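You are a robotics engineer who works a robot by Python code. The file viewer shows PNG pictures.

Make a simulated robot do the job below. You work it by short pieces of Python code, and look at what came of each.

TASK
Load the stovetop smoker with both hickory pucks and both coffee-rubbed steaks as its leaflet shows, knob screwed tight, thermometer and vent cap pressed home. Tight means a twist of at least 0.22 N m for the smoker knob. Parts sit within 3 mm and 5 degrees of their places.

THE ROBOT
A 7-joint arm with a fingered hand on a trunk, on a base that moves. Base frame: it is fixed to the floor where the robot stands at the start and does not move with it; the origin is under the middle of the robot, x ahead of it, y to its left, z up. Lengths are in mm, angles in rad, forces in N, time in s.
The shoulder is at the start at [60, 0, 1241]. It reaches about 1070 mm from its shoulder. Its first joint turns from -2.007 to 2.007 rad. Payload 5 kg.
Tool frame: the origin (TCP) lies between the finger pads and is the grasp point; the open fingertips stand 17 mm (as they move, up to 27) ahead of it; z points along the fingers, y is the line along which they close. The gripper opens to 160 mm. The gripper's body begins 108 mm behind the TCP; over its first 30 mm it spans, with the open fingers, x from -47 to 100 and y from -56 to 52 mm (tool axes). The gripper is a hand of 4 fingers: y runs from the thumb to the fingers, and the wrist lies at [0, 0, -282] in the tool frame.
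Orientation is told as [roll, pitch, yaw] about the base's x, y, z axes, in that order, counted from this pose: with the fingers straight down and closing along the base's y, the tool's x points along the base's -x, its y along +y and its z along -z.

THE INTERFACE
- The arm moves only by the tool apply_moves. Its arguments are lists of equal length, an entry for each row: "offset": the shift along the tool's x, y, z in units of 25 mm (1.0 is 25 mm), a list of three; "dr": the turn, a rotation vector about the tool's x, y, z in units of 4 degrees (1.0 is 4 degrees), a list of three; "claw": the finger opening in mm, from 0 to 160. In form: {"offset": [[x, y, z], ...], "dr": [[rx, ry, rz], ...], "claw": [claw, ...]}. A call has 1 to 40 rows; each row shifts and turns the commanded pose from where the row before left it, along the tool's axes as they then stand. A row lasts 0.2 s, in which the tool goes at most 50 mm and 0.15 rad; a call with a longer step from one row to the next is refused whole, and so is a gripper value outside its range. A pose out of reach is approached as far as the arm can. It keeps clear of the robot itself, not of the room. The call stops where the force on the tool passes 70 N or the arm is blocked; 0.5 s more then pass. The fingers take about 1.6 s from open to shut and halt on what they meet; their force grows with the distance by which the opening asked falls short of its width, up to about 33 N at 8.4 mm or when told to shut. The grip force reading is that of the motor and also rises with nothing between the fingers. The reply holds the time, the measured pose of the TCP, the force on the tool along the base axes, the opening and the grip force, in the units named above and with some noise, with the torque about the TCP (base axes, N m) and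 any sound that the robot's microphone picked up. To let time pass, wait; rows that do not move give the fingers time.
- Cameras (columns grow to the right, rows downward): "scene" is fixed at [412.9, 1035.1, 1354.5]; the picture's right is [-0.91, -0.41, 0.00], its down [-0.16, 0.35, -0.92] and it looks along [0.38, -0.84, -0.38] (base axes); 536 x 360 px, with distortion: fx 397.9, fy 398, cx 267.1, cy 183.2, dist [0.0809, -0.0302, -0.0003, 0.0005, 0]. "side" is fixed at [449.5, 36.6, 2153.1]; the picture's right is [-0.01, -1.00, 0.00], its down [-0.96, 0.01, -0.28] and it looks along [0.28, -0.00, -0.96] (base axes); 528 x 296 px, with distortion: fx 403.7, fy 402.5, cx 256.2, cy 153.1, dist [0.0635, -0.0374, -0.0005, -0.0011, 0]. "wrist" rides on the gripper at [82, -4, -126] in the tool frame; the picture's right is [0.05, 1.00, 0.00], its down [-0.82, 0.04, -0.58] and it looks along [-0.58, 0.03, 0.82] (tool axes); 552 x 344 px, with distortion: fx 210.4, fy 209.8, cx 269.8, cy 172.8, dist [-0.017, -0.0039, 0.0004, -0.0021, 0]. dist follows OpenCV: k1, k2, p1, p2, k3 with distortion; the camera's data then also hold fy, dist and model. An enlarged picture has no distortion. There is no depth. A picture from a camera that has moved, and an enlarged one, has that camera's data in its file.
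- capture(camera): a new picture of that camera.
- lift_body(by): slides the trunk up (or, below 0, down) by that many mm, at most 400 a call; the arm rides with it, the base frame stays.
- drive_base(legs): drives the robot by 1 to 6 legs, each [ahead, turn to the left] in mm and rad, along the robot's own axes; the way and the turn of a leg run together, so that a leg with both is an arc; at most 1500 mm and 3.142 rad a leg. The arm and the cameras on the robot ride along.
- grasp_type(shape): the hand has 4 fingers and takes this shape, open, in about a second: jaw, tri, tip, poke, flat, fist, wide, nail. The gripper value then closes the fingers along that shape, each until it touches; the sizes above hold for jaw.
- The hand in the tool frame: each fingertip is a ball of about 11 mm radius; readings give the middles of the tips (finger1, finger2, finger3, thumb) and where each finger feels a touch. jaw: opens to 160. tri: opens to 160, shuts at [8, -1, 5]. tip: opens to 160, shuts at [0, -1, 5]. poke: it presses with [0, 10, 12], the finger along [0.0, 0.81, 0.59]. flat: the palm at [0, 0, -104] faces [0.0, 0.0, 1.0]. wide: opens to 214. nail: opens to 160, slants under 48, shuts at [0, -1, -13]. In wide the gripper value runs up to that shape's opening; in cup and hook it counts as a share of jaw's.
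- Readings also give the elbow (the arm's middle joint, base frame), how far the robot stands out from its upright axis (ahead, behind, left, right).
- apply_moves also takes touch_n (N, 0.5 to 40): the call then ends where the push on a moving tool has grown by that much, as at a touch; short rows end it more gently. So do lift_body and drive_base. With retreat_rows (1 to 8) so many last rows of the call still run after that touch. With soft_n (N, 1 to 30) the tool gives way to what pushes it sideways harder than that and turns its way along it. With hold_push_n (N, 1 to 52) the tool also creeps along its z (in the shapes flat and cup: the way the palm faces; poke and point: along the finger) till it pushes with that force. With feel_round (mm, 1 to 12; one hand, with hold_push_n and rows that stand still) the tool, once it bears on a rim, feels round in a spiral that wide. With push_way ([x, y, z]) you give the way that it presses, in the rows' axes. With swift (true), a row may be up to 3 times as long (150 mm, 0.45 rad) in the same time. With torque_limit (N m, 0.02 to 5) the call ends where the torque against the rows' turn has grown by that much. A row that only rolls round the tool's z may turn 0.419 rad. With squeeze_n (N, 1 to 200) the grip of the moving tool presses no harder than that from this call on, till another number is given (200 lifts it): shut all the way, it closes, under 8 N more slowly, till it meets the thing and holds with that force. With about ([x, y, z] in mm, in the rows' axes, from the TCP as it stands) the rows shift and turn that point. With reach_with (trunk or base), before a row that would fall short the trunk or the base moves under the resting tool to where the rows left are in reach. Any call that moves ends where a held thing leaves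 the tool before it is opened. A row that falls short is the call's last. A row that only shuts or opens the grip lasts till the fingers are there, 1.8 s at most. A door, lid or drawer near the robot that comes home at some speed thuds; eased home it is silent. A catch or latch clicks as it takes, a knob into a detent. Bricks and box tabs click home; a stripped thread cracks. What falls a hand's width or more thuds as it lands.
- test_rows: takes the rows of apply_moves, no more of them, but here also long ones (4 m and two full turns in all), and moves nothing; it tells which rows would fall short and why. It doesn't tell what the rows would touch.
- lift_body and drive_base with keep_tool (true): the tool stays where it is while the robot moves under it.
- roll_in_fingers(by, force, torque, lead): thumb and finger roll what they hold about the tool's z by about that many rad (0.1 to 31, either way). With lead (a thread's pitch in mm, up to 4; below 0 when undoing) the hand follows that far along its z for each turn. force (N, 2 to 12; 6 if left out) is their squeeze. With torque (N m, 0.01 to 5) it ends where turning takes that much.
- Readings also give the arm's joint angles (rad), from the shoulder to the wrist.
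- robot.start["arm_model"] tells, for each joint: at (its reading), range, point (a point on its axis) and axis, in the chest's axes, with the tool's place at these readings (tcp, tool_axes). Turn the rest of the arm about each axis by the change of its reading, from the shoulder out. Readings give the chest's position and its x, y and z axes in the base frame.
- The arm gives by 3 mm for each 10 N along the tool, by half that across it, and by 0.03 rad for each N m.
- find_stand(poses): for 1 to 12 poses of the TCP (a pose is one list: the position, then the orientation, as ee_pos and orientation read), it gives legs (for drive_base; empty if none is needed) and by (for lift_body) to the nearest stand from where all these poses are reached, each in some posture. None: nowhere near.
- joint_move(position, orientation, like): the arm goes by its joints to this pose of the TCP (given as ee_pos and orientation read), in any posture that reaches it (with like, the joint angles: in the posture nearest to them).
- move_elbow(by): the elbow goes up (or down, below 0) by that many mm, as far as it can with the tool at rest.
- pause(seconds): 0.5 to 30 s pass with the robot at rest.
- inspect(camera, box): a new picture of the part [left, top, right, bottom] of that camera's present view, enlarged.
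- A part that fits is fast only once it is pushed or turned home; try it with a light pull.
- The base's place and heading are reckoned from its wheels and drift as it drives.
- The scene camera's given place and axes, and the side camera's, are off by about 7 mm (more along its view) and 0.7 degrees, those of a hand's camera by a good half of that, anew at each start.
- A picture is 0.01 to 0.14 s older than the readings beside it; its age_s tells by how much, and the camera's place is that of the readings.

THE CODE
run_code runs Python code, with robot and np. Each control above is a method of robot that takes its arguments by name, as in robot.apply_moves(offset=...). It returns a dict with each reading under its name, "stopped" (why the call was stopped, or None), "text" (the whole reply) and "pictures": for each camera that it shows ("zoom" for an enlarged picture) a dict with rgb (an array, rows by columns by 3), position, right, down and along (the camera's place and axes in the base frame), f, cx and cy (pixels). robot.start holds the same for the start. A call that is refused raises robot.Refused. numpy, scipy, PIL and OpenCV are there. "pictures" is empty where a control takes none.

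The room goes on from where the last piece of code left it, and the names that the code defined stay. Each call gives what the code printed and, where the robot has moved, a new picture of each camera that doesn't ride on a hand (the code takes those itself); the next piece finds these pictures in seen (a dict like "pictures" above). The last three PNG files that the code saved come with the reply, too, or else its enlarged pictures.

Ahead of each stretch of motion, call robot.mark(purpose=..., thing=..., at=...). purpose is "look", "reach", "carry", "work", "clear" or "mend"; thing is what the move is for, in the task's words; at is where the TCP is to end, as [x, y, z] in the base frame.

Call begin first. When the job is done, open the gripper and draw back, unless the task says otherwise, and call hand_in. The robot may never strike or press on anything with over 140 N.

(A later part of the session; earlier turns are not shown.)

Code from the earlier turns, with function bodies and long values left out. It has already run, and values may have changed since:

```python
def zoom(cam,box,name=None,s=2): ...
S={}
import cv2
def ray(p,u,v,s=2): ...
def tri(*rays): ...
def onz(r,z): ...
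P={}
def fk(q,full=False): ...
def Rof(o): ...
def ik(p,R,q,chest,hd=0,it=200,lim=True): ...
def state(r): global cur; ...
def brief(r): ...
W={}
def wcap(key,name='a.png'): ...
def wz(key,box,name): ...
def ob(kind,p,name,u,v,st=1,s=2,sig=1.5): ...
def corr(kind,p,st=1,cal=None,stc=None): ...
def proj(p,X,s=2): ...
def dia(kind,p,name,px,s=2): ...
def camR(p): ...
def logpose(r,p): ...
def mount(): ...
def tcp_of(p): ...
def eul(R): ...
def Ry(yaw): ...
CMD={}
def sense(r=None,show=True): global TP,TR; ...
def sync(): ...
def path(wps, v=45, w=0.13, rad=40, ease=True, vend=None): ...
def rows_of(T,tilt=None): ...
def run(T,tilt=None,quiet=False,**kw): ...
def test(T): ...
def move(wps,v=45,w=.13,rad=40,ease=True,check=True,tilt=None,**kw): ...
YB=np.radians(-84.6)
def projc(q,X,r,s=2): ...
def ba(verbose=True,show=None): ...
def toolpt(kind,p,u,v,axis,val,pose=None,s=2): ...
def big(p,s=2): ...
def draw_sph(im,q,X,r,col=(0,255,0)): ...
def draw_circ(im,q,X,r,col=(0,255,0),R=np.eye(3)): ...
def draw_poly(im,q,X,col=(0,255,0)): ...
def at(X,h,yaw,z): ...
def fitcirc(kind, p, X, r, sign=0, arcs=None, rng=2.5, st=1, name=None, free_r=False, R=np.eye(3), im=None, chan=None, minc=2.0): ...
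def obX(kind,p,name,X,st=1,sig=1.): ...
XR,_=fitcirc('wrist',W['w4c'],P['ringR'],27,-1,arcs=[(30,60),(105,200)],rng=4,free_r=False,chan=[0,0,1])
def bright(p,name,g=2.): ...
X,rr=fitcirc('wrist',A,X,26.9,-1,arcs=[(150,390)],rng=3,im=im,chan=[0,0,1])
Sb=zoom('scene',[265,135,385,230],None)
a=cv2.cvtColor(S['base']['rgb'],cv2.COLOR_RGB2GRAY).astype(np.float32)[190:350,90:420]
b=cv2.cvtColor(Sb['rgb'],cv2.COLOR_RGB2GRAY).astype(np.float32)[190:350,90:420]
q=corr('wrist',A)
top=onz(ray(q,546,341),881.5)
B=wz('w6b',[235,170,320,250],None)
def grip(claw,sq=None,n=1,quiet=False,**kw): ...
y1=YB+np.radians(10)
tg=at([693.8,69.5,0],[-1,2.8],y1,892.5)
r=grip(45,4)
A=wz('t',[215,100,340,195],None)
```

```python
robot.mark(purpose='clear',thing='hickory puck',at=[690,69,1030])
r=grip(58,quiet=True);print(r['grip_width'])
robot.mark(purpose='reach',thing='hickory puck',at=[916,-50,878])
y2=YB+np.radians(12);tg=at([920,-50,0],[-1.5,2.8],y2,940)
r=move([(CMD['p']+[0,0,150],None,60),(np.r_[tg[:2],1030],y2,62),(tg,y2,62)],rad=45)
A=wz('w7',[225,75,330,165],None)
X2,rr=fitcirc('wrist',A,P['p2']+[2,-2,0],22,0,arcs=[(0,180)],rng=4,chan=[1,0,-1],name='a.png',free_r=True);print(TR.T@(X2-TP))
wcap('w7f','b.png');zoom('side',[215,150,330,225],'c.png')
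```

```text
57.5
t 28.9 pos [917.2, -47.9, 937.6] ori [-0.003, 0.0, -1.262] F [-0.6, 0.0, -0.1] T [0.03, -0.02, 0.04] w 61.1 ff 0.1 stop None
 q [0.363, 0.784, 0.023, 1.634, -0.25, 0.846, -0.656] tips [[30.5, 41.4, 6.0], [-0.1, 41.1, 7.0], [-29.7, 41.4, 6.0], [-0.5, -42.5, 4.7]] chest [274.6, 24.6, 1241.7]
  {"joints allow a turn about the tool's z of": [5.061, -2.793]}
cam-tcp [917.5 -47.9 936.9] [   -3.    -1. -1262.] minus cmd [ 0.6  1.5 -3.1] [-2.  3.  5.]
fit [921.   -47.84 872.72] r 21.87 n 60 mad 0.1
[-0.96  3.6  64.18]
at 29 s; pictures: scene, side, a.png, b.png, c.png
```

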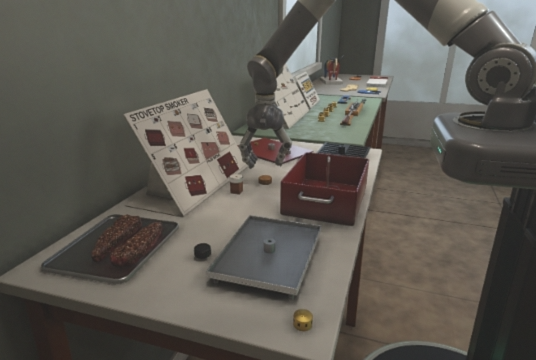

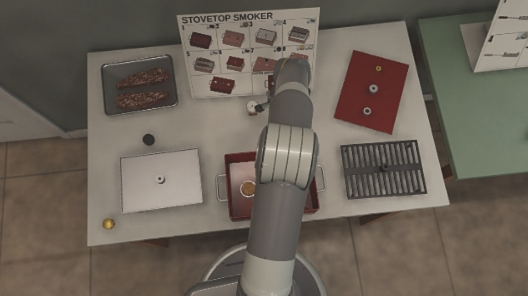

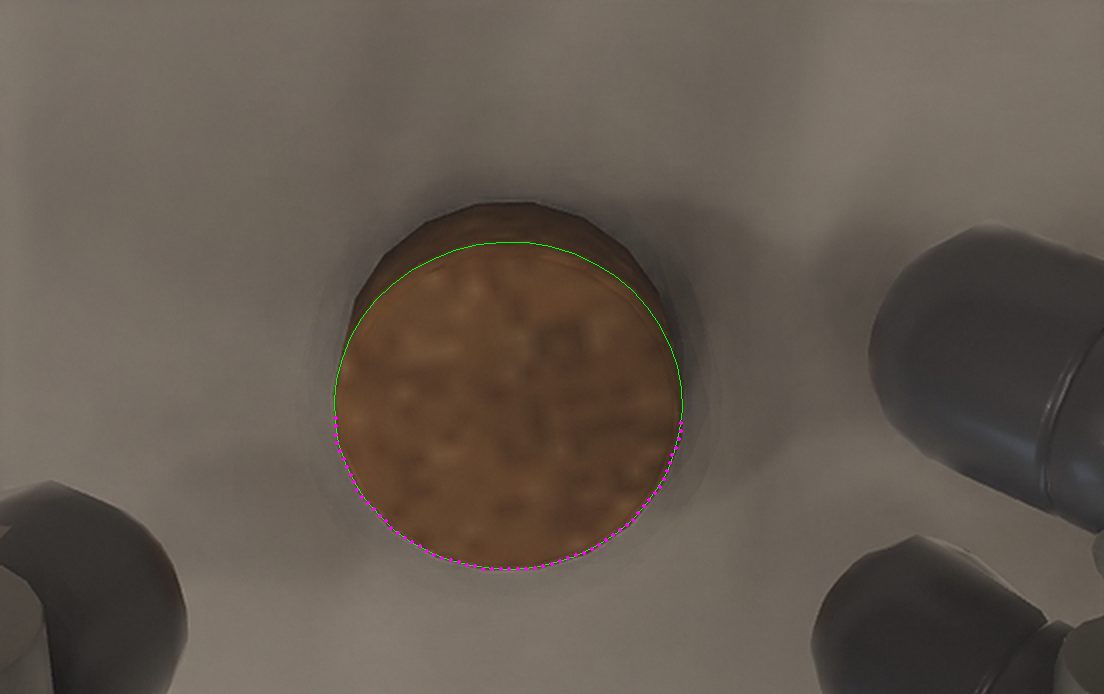

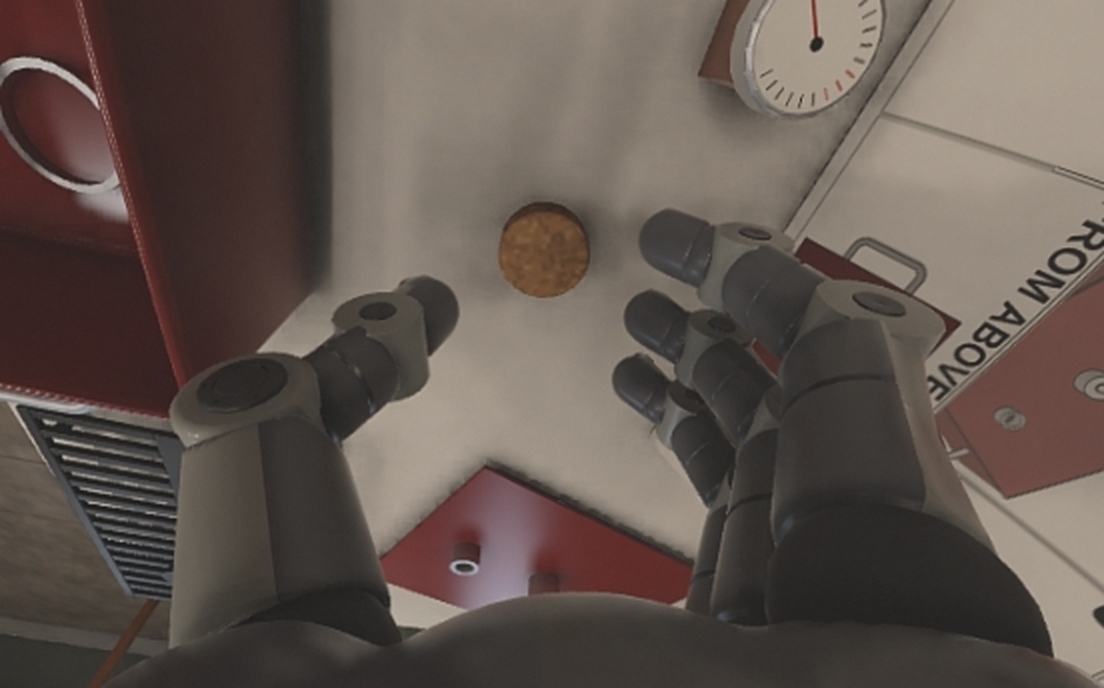

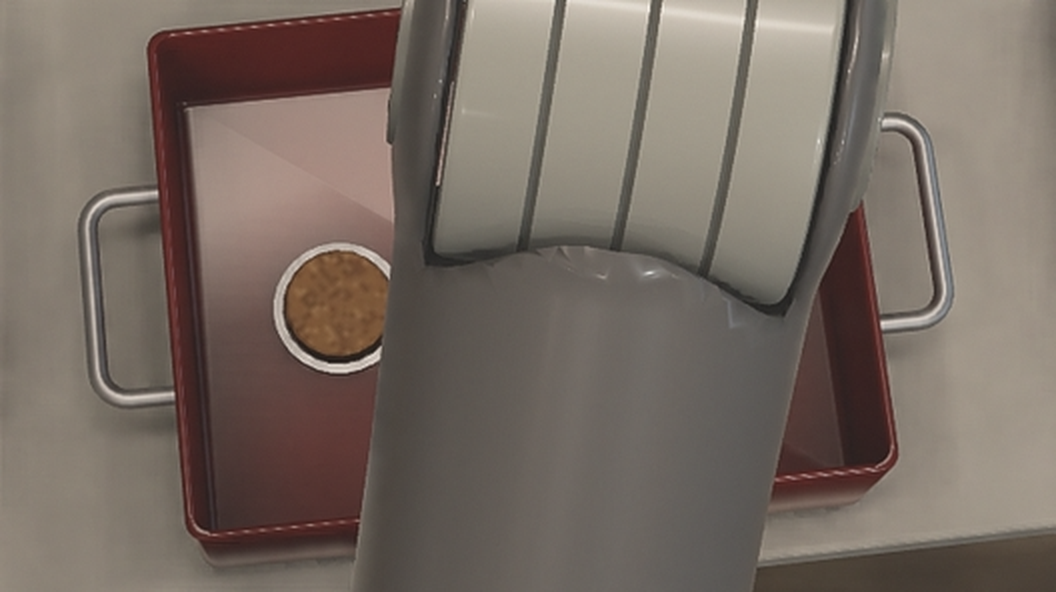

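```python
obX('wrist',A,'p2',X2)
d=TR@np.array([0.3,0.5,0])
r=move([(np.r_[CMD['p'][:2]+d[:2],881.3],None,None)],v=25)
r=grip(0,12,n=3)
A=wz('h2',[215,100,340,195],None);bright(A,'a.png',1.5)
```

```text
t 30.4 pos [916.5, -48.3, 880.3] ori [-0.003, 0.0, -1.262] F [-0.4, 0.2, 0.1] T [0.04, 0.02, 0.01] w 61.1 ff 0.1 stop None
 q [0.363, 0.888, 0.023, 1.618, -0.225, 0.742, -0.623] tips [[30.5, 41.4, 6.0], [-0.1, 41.1, 7.0], [-29.7, 41.4, 6.0], [-0.5, -42.5, 4.7]] chest [274.7, 24.7, 1241.7]
  {"joints allow a turn about the tool's z of": [4.712, -2.793]}
cam-tcp [915.3 -48.7 879.9] [   -2.    -1. -1261.] minus cmd [-1.9  0.3 -1.4] [-1.  2.  6.]
t 32.3 pos [916.8, -48.4, 880.1] ori [-0.003, 0.0, -1.262] F [-0.6, -0.7, 0.0] T [-0.01, -0.02, -0.03] w 32.2 ff 0.1 stop None
 q [0.363, 0.89, 0.023, 1.616, -0.225, 0.742, -0.623] tips [[30.0, 16.0, 5.2], [0.2, 30.5, 7.6], [-30.4, 15.9, 6.1], [0.0, -35.2, 3.6]] chest [274.8, 24.7, 1241.7]
  {'mean force': [0.14, 0.04, 0.07], 'touch': [None, [0.0, 20.5, 6.8], None, None], "joints allow a turn about the tool's z of": [4.712, -2.793]}
cam-tcp [915.7 -48.7 879.9] [   -2.    -1. -1261.] minus cmd [-1.5  0.3 -1.4] [-1.  2.  6.]
at 32 s; pictures: scene, side, a.png
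```

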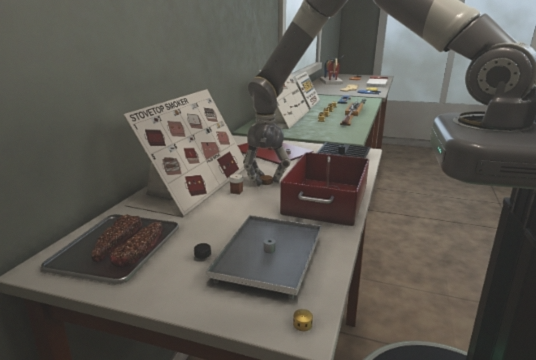

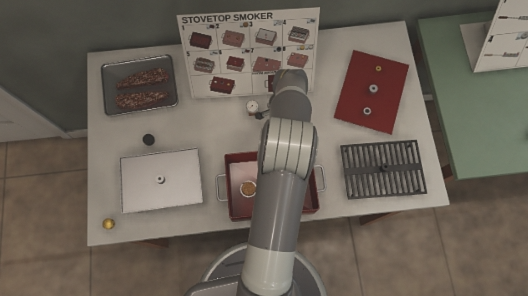

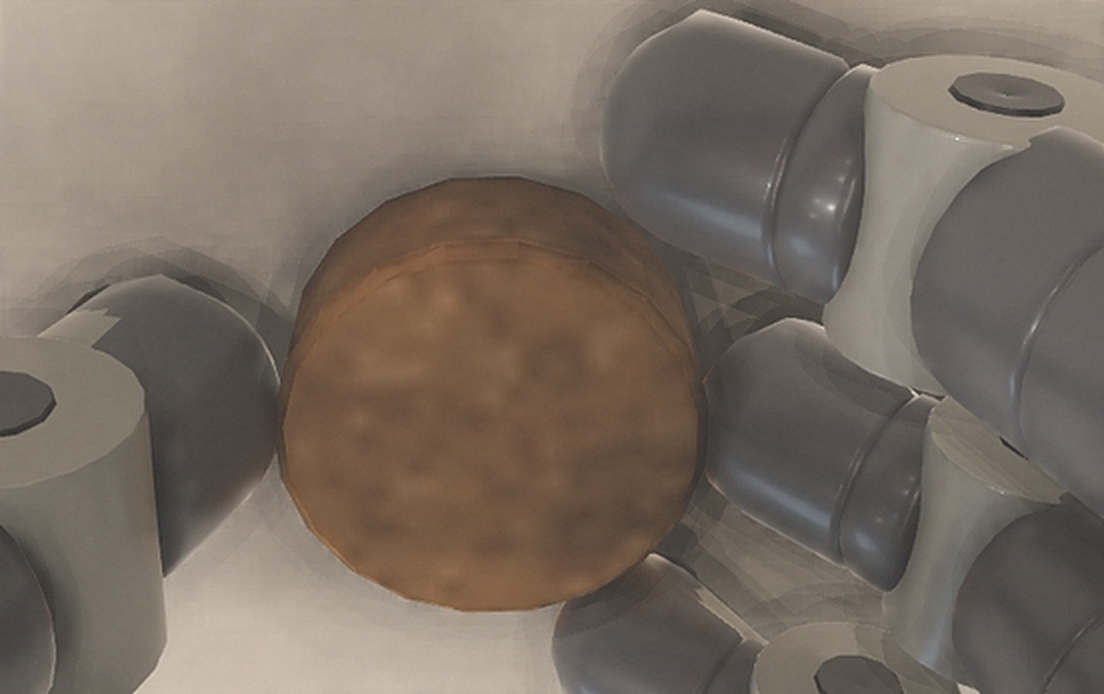

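```python
T=np.array([np.r_[CMD['p']+[0,0,-1],CMD['yaw'],0]]*7)
r=run(T)
A=wz('h2',[215,100,340,195],None);bright(A,'a.png',1.5)
```

```text
t 33.8 pos [917.3, -49.1, 878.5] ori [-0.001, 0.0, -1.262] F [-0.8, -0.7, 2.4] T [0.02, -0.03, 0.03] w 24.2 ff 11.6 stop None
 q [0.365, 0.89, 0.023, 1.618, -0.223, 0.738, -0.623] tips [[30.7, 4.0, 4.6], [0.2, 29.0, 6.6], [-29.6, 5.8, 5.1], [-0.1, -30.9, 4.1]] chest [274.5, 24.7, 1241.7]
  {'mean force': [-0.31, -0.02, 2.05], 'touch': [None, [0.2, 22.9, 9.7], [-22.1, 5.3, 4.1], [-0.4, -21.0, 4.4]], "joints allow a turn about the tool's z of": [4.712, -2.793]}
cam-tcp [917.6 -47.5 878.8] [   -1.     1. -1263.] minus cmd [ 0.3  1.4 -1.5] [0. 2. 4.]
at 34 s; pictures: scene, side, a.png
```

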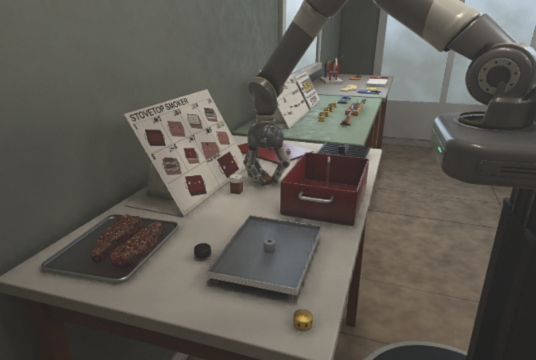

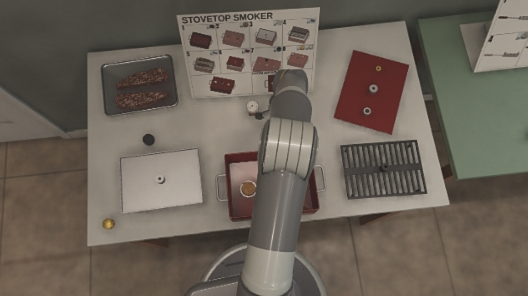

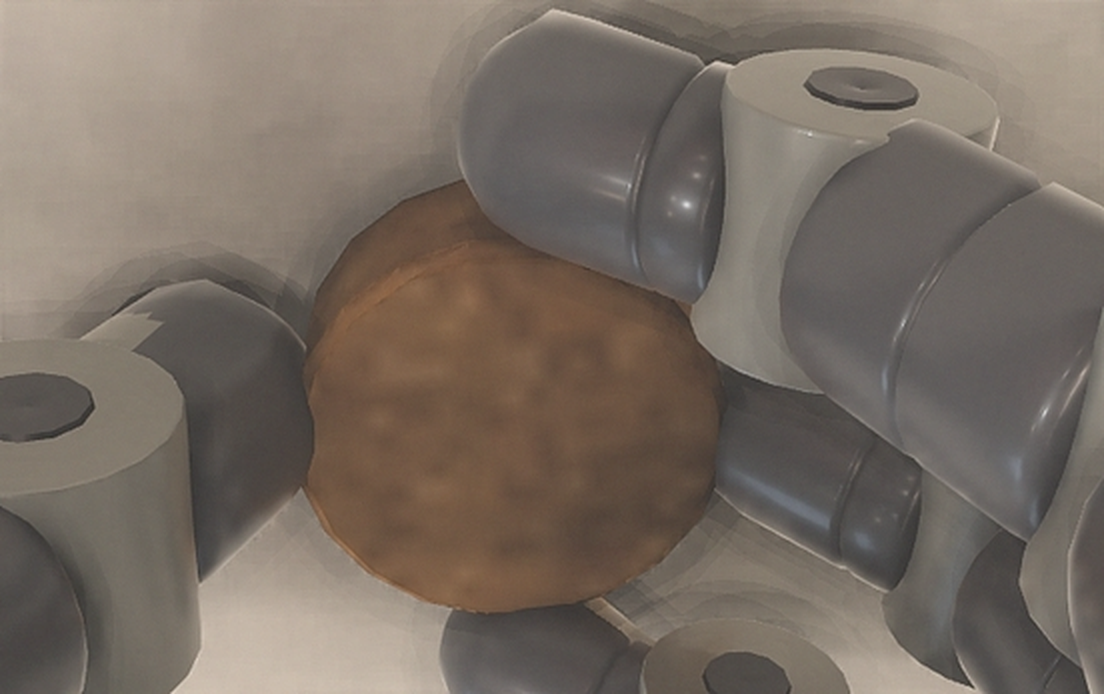

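```python
robot.mark(purpose='carry',thing='hickory puck',at=[703,-70,889])
tg=at([706.9,-69.5,0],[-2.2,3.8],y2,972)
r=move([(np.r_[CMD['p'][:2],1012],None,None),(np.r_[tg[:2],1012],None,None),(tg,None,None)],rad=40)
A=wz('w8',[235,85,320,190],None);im=big(A)
X,rr=fitcirc('wrist',A,[706.9,-69.5,868.5],26.9,-1,arcs=[(140,335)],rng=4,free_r=True,im=im,chan=[0,0,1])
Xp,rp=fitcirc('wrist',A,TP+TR@[-2.2,3.8,8],22,0,arcs=[(-10,70),(100,160)],rng=2,im=im,chan=[1,0,-1],minc=.5)
draw_circ(im,corr('wrist',A),Xp-[0,0,16],22,col=(0,200,255));im.save('a.png');print(TR.T@(Xp-TP));wcap('w8f','b.png')
```

```text
t 36.4 pos [702.6, -70.3, 969.4] ori [-0.003, 0.0, -1.262] F [0.8, -1.1, -0.6] T [0.0, -0.05, -0.01] w 23.9 ff 12.3 stop None
 q [0.49, 0.372, 0.009, 2.314, -0.147, 0.531, -0.714] tips [[29.9, 2.7, 3.8], [-0.2, 29.9, 6.3], [-29.6, 5.8, 5.1], [-0.3, -31.1, 3.9]] chest [274.7, 24.6, 1241.8]
  {'touch': [[20.3, 4.0, 2.6], [0.3, 22.5, 6.7], [-22.1, 6.0, 4.8], [-0.4, -20.0, 3.7]], "joints allow a turn about the tool's z of": [5.585, -2.967]}
cam-tcp [702.5 -70.4 969.9] [   -4.    -0. -1265.] minus cmd [-0.1 -1.9 -2.1] [-1.  4.  2.]
fit [706.81 -69.33 868.5 ] r 26.86 n 65 mad 0.02
fit [705.6  -71.7  961.86] r 22 n 46 mad 0.1
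[-2.18  2.62  8.  ]
at 36 s; pictures: scene, side, a.png, b.png
```

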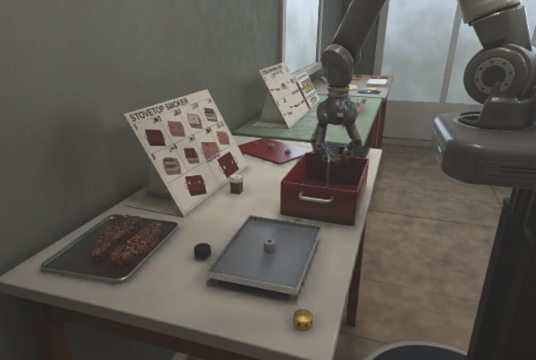

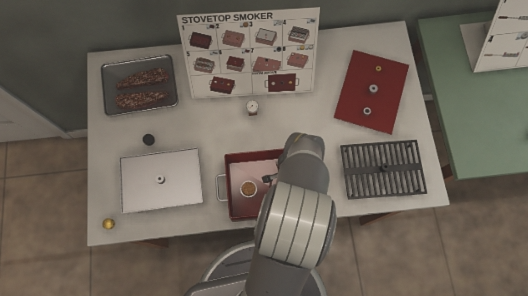

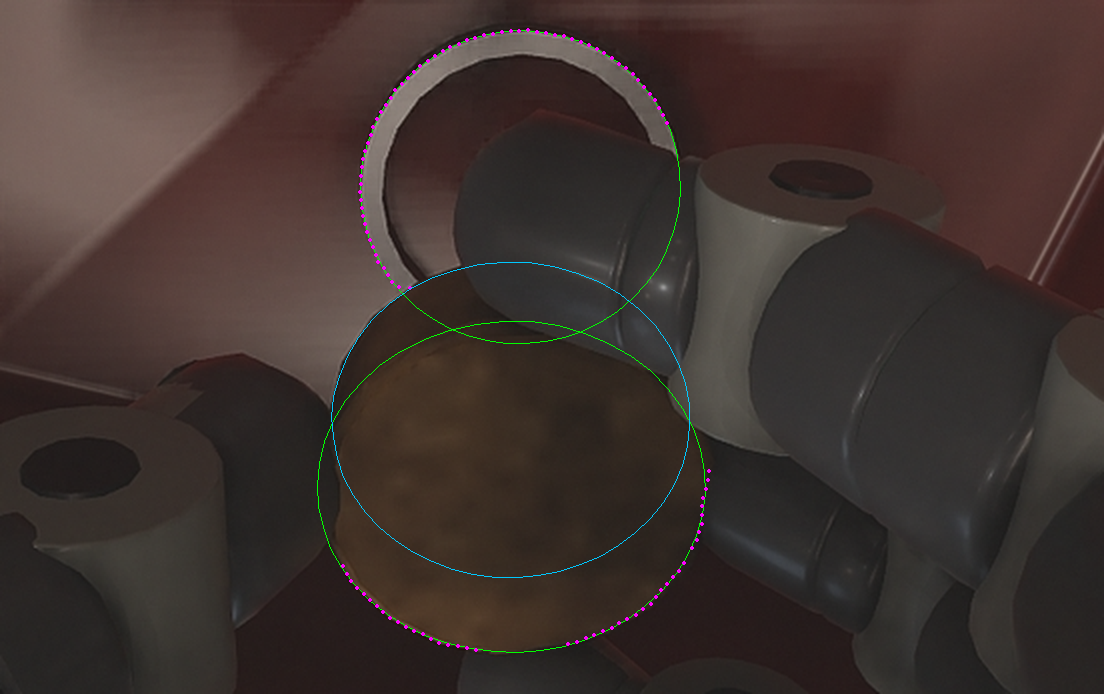

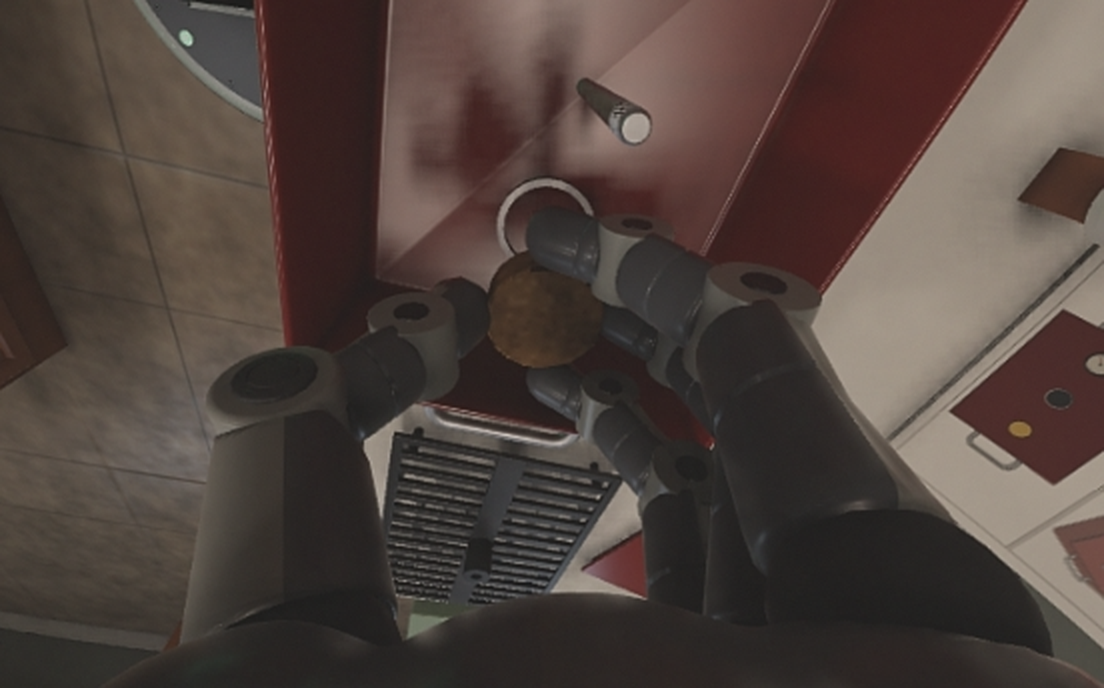

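```python
obX('wrist',A,'ringR',X)
B=wz('w8r',[270,25,350,85],None)
Xr,rr=fitcirc('wrist',B,onz(ray(corr('wrist',W['w8f']),635,127),992),3.2,-1,rng=1,free_r=True,name='b.png');obX('wrist',B,'rod',Xr)
d=(X-Xp)[:2];print(d)
r=move([(np.r_[CMD['p'][:2]+d,898.5],None,None)],v=20)
A=wz('w9',[225,105,330,195],None);im=bright(A,'a.png',1.8)
X,rr=fitcirc('wrist',A,X,26.9,-1,arcs=[(190,250)],rng=2.5,im=im,chan=[0,0,1],minc=1)
Xp,rp=fitcirc('wrist',A,TP+TR@[-2.2,2.6,8],22,0,arcs=[(-10,70),(100,160)],rng=1.5,im=im,chan=[1,0,-1],minc=.5)
draw_circ(im,corr('wrist',A),Xp-[0,0,16],22,col=(0,200,255));im.save('a.png');print(TR.T@(Xp-TP))
```

```text
fit [700.79   0.11 992.  ] r 3.01 n 120 mad 0.02
[1.22 2.37]
t 38.1 pos [704.8, -66.9, 896.2] ori [-0.003, 0.0, -1.262] F [-0.5, 0.2, -0.1] T [-0.02, 0.01, -0.01] w 23.5 ff 12.1 stop None
 q [0.478, 0.565, 0.005, 2.3, -0.099, 0.323, -0.644] tips [[28.9, 1.8, 4.6], [-0.2, 29.9, 6.3], [-29.7, 6.5, 6.1], [-0.3, -31.1, 3.9]] chest [274.6, 24.7, 1241.7]
  {'touch': [[20.9, 4.4, 3.1], [0.4, 22.0, 6.5], [-22.3, 5.4, 5.2], [0.4, -19.7, 3.9]], "joints allow a turn about the tool's z of": [5.061, -3.142]}
cam-tcp [704.1 -67.5 897.6] [   -5.    -0. -1261.] minus cmd [ 0.2 -1.4 -0.9] [-2.  4.  6.]
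fit [707.15 -69.12 868.5 ] r 26.9 n 20 mad 0.06
fit [707.24 -68.69 889.61] r 22 n 48 mad 0.11
[-2.06  2.7   8.  ]
at 38 s; pictures: scene, side, b.png, a.png
```

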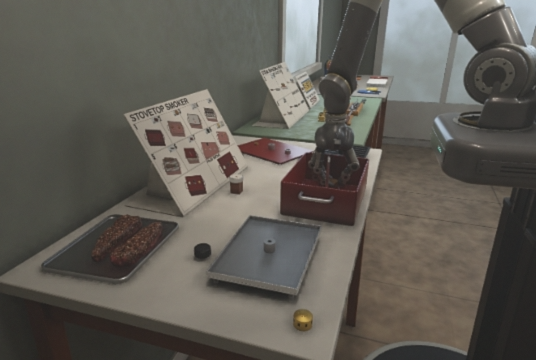

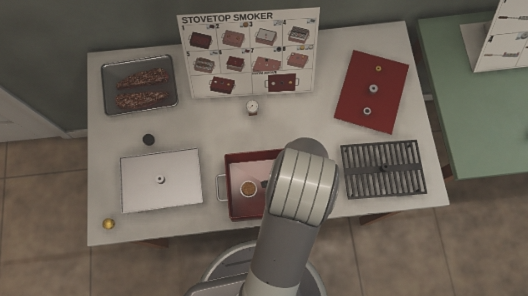

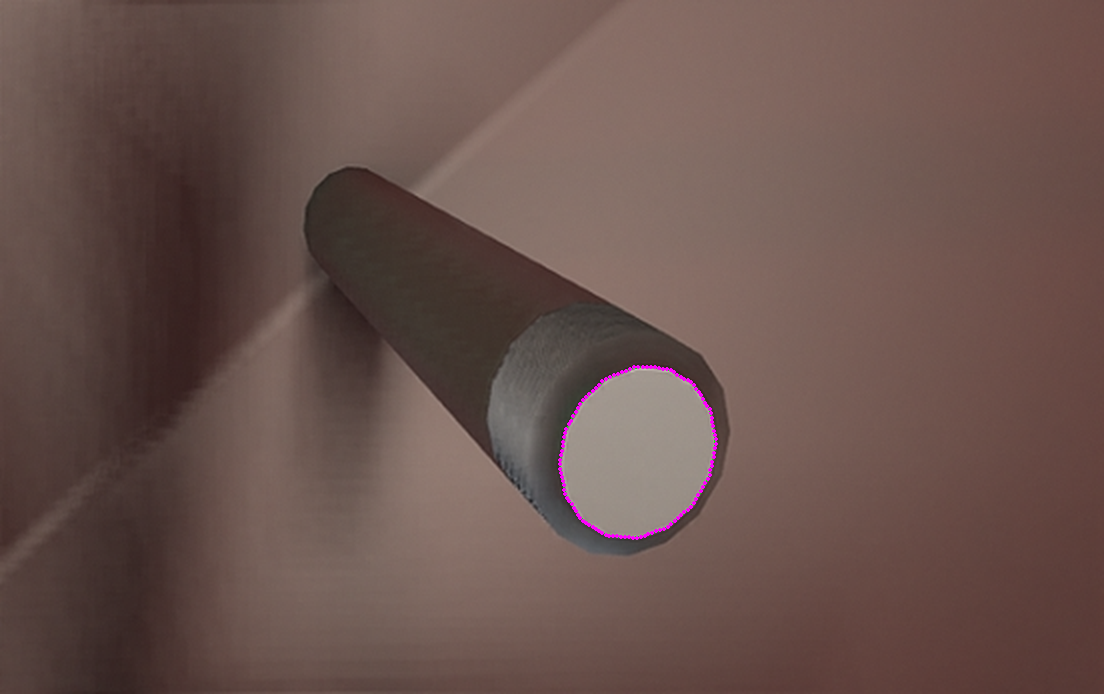

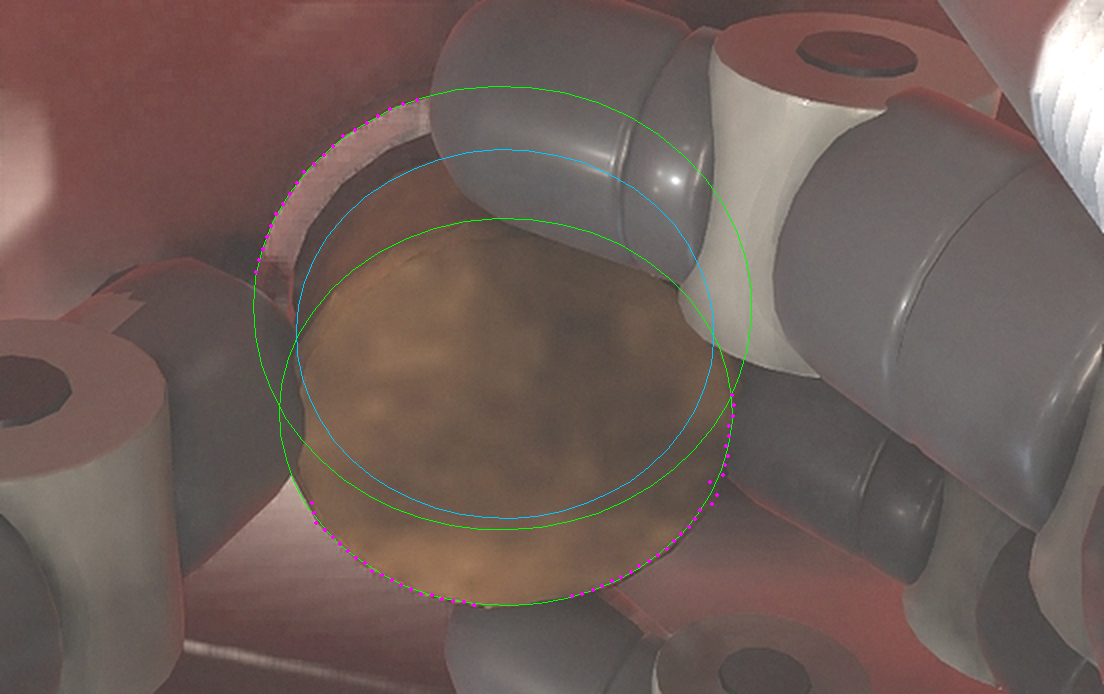

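```python
r=move([(CMD['p']+[0,-.3,-10],None,None)],v=2,ease=False,touch_n=3)
robot.mark(purpose='clear',thing='hickory puck',at=[704,-67,1030])
r=grip(56)
A=wz('t',[215,100,340,195],None);bright(A,'a.png',1.8)
```

```text
t 40.0 pos [704.5, -67.1, 889.3] ori [-0.003, -0.002, -1.262] F [0.3, 0.2, 1.6] T [0.0, -0.01, 0.01] w 23.6 ff 11.8 stop stopped in row 6: the force on the tool changed by as much as was asked; the commanded pose now lies on the row's line, as far along as the tool got
 q [0.478, 0.59, 0.005, 2.295, -0.096, 0.298, -0.637] tips [[28.9, 1.8, 4.6], [-0.2, 29.9, 6.3], [-29.7, 6.5, 6.1], [-0.3, -31.1, 3.9]] chest [274.7, 24.7, 1241.7]
  {'touch': [[19.1, 4.3, 2.5], [-0.1, 22.0, 6.8], [-24.2, 4.3, 8.9], [0.1, -21.2, 4.0]], "joints allow a turn about the tool's z of": [5.061, -3.316], 'stopped in row 6': "the force on the tool changed by as much as was asked; the commanded pose now lies on the row's line, as far along as the tool got"}
cam-tcp [705.4 -68.5 888.8] [   -2.    -1. -1263.] minus cmd [ 1.6 -2.   0.3] [-2.  2.  4.]
STOPPED: stopped in row 6: the force on the tool changed by as much as was asked; the commanded pose now lies on the row's line, as far along as the tool got
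t 41.5 pos [704.6, -67.1, 889.0] ori [-0.003, 0.0, -1.262] F [-0.4, -0.7, 0.6] T [0.01, -0.01, -0.01] w 59.1 ff 0.2 stop None
 q [0.48, 0.59, 0.005, 2.295, -0.096, 0.298, -0.637] tips [[29.6, 39.2, 5.7], [0.4, 39.9, 5.9], [-30.5, 40.4, 6.4], [0.0, -41.4, 3.6]] chest [274.7, 24.7, 1241.7]
  {'mean force': [-0.04, -0.33, 0.4], "joints allow a turn about the tool's z of": [5.061, -3.316]}
cam-tcp [705.5 -68.4 888.6] [   -2.    -1. -1263.] minus cmd [ 0.1  0.  -0.2] [1. 0. 0.]
at 41 s; pictures: scene, side, a.png
```

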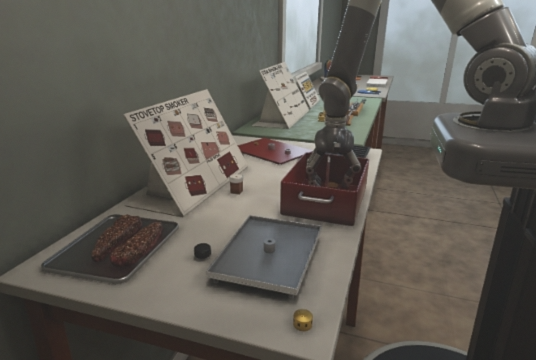

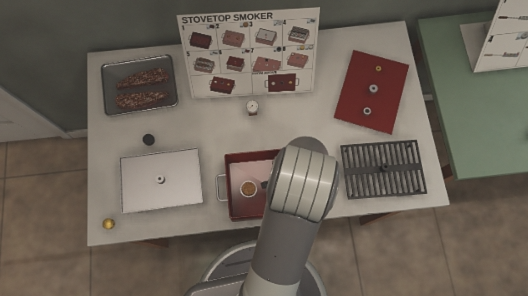

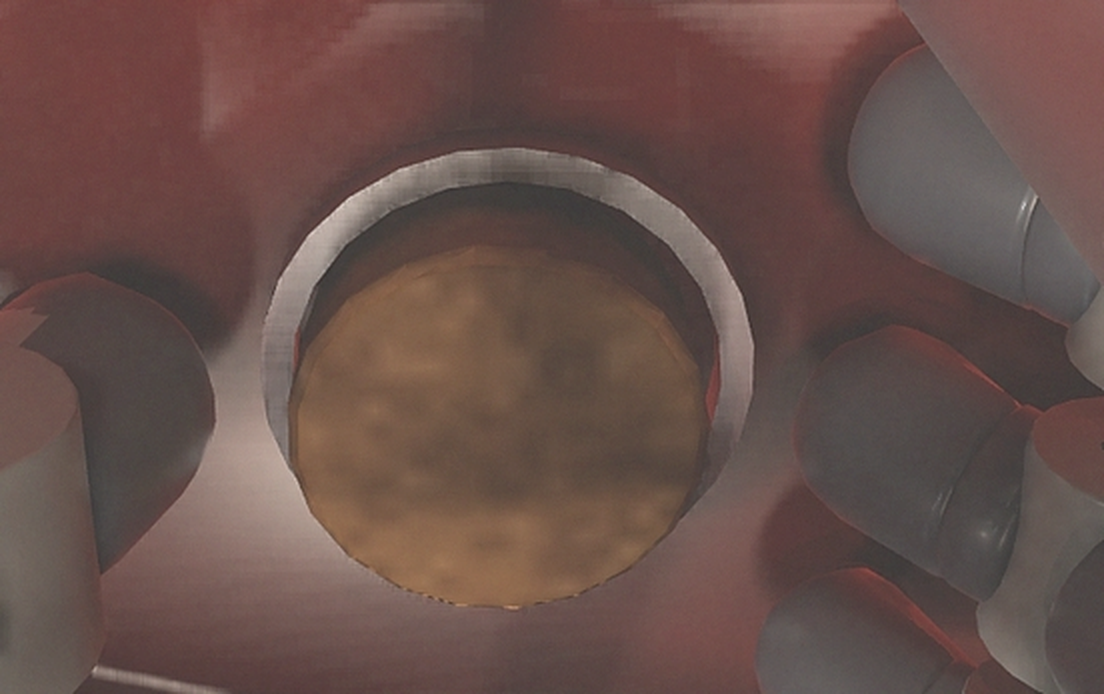

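```python
r=move([(CMD['p']+[0,0,150],None,60),([712,200,1040],None,100),([720,350,1010],None,140)],rad=50,quiet=True)
robot.mark(purpose='reach',thing='drip tray',at=[720,352,903])
r=state(robot.grasp_type(shape='tri'));brief(r);CMD['claw']=160;sense(r)
wcap('w10','a.png');H2=zoom('scene',[200,100,350,260],'b.png');zoom('side',[215,150,330,225],'c.png')
```

```text
t 45.9 pos [719.5, 350.5, 1009.6] ori [-0.003, 0.0, -1.262] F [0.1, 0.8, 0.3] T [-0.02, -0.01, -0.02] w 160.2 ff 0.1 stop None
 q [-0.3, 0.489, 0.216, 1.96, -0.37, 0.827, 0.284] tips [[30.4, 91.0, 5.7], [-0.2, 91.2, 6.0], [-30.4, 122.7, -12.9], [0.4, -92.7, 4.2]] chest [274.7, 24.9, 1241.7]
cam-tcp [ 719.2  351.4 1009.5] [   -3.    -0. -1261.] minus cmd [-0.8  1.4 -0.5] [-1.  3.  1.]
at 46 s; pictures: scene, side, a.png, b.png, c.png
```

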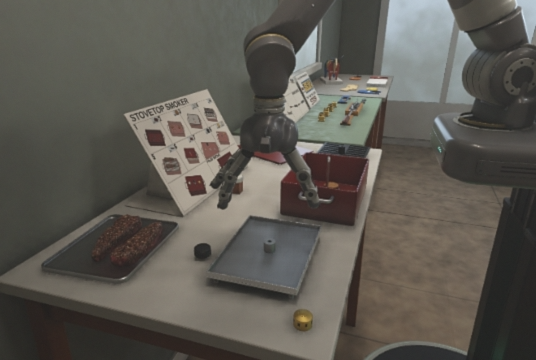

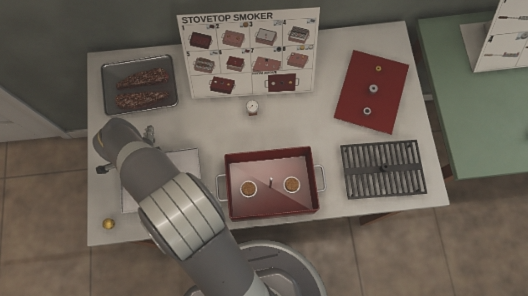

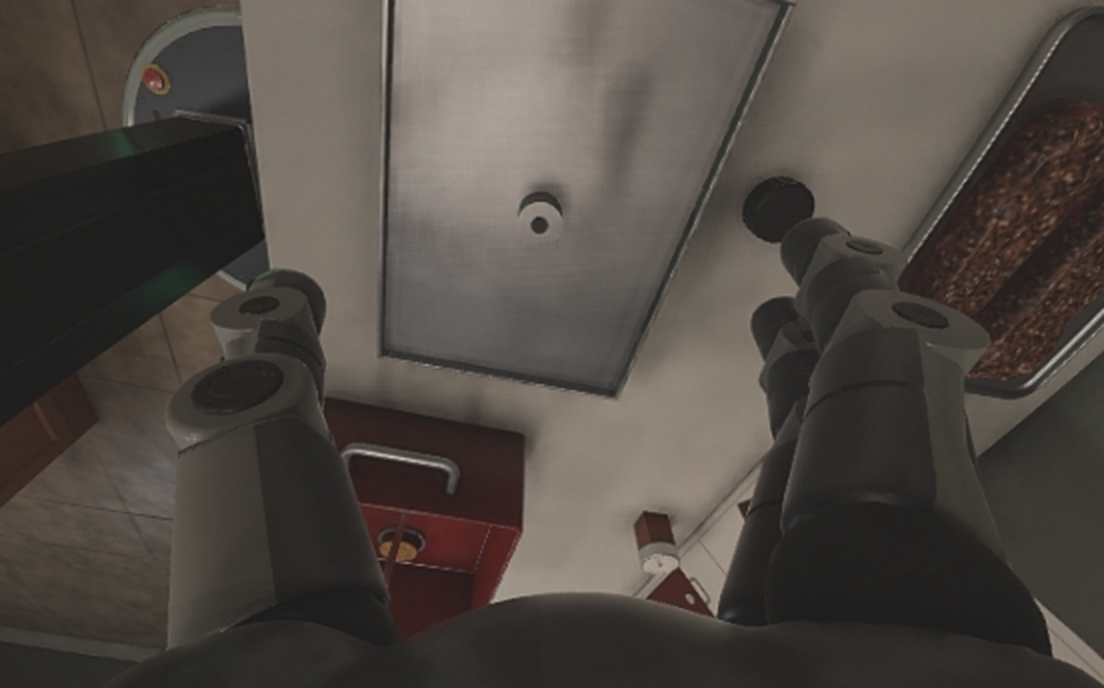

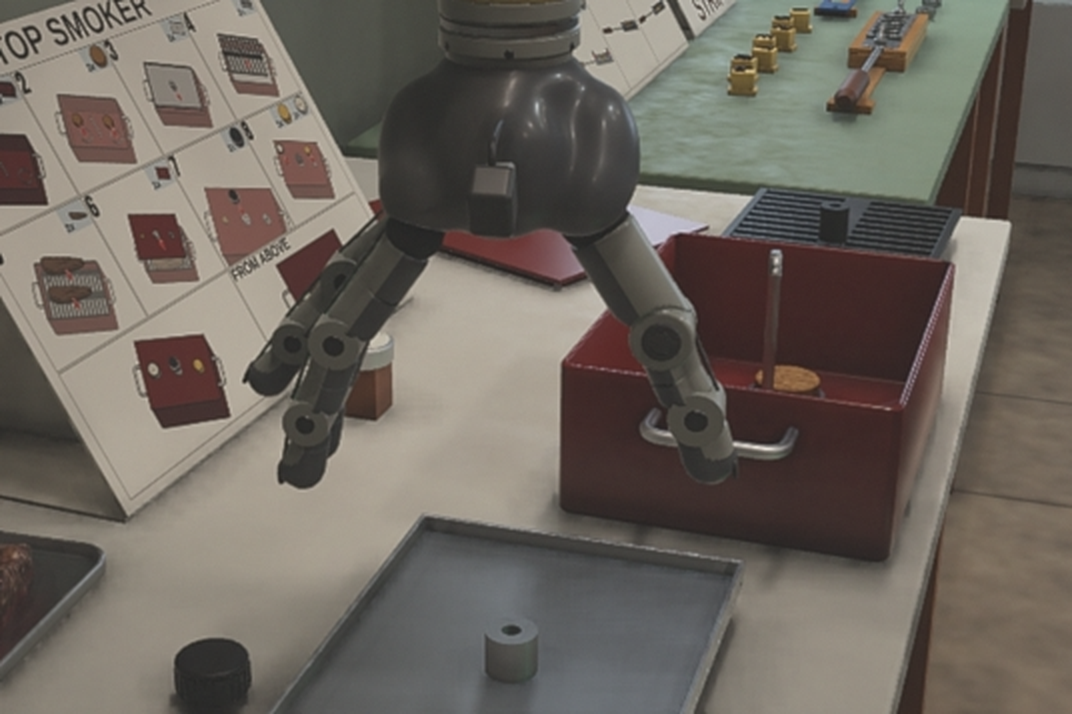

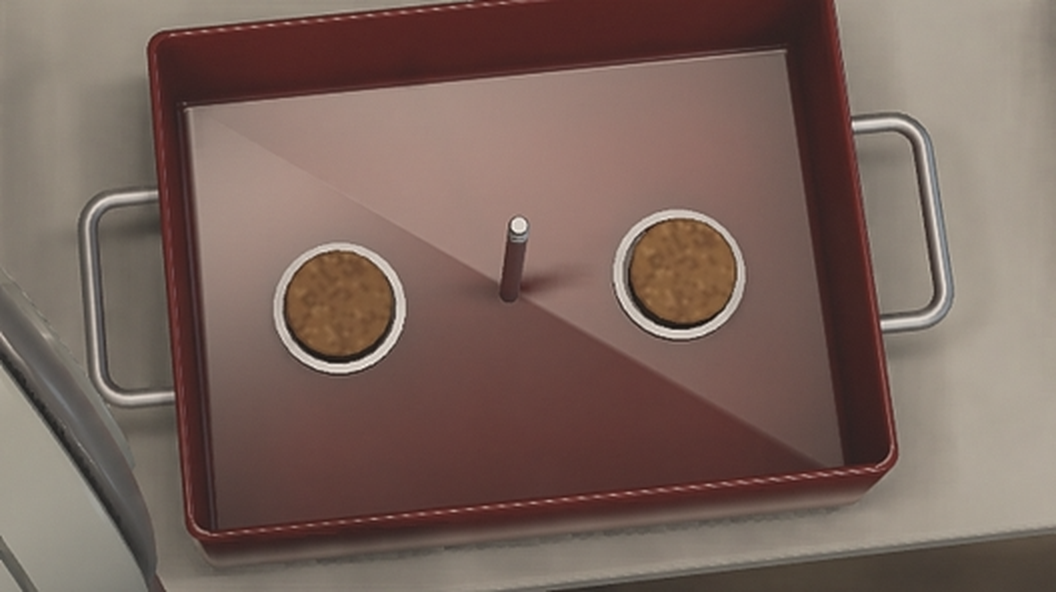

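```python
A=wz('w10a',[180,85,330,205],'a.png');B=wz('w10b',[340,0,440,125],'b.png');C=wz('w10c',[175,235,345,300],'c.png')
print(TP,eul(TR))
```

```text
[ 719.21  351.41 1009.55] [-0.   -0.   -1.26]
at 46 s; pictures: a.png, b.png, c.png
```

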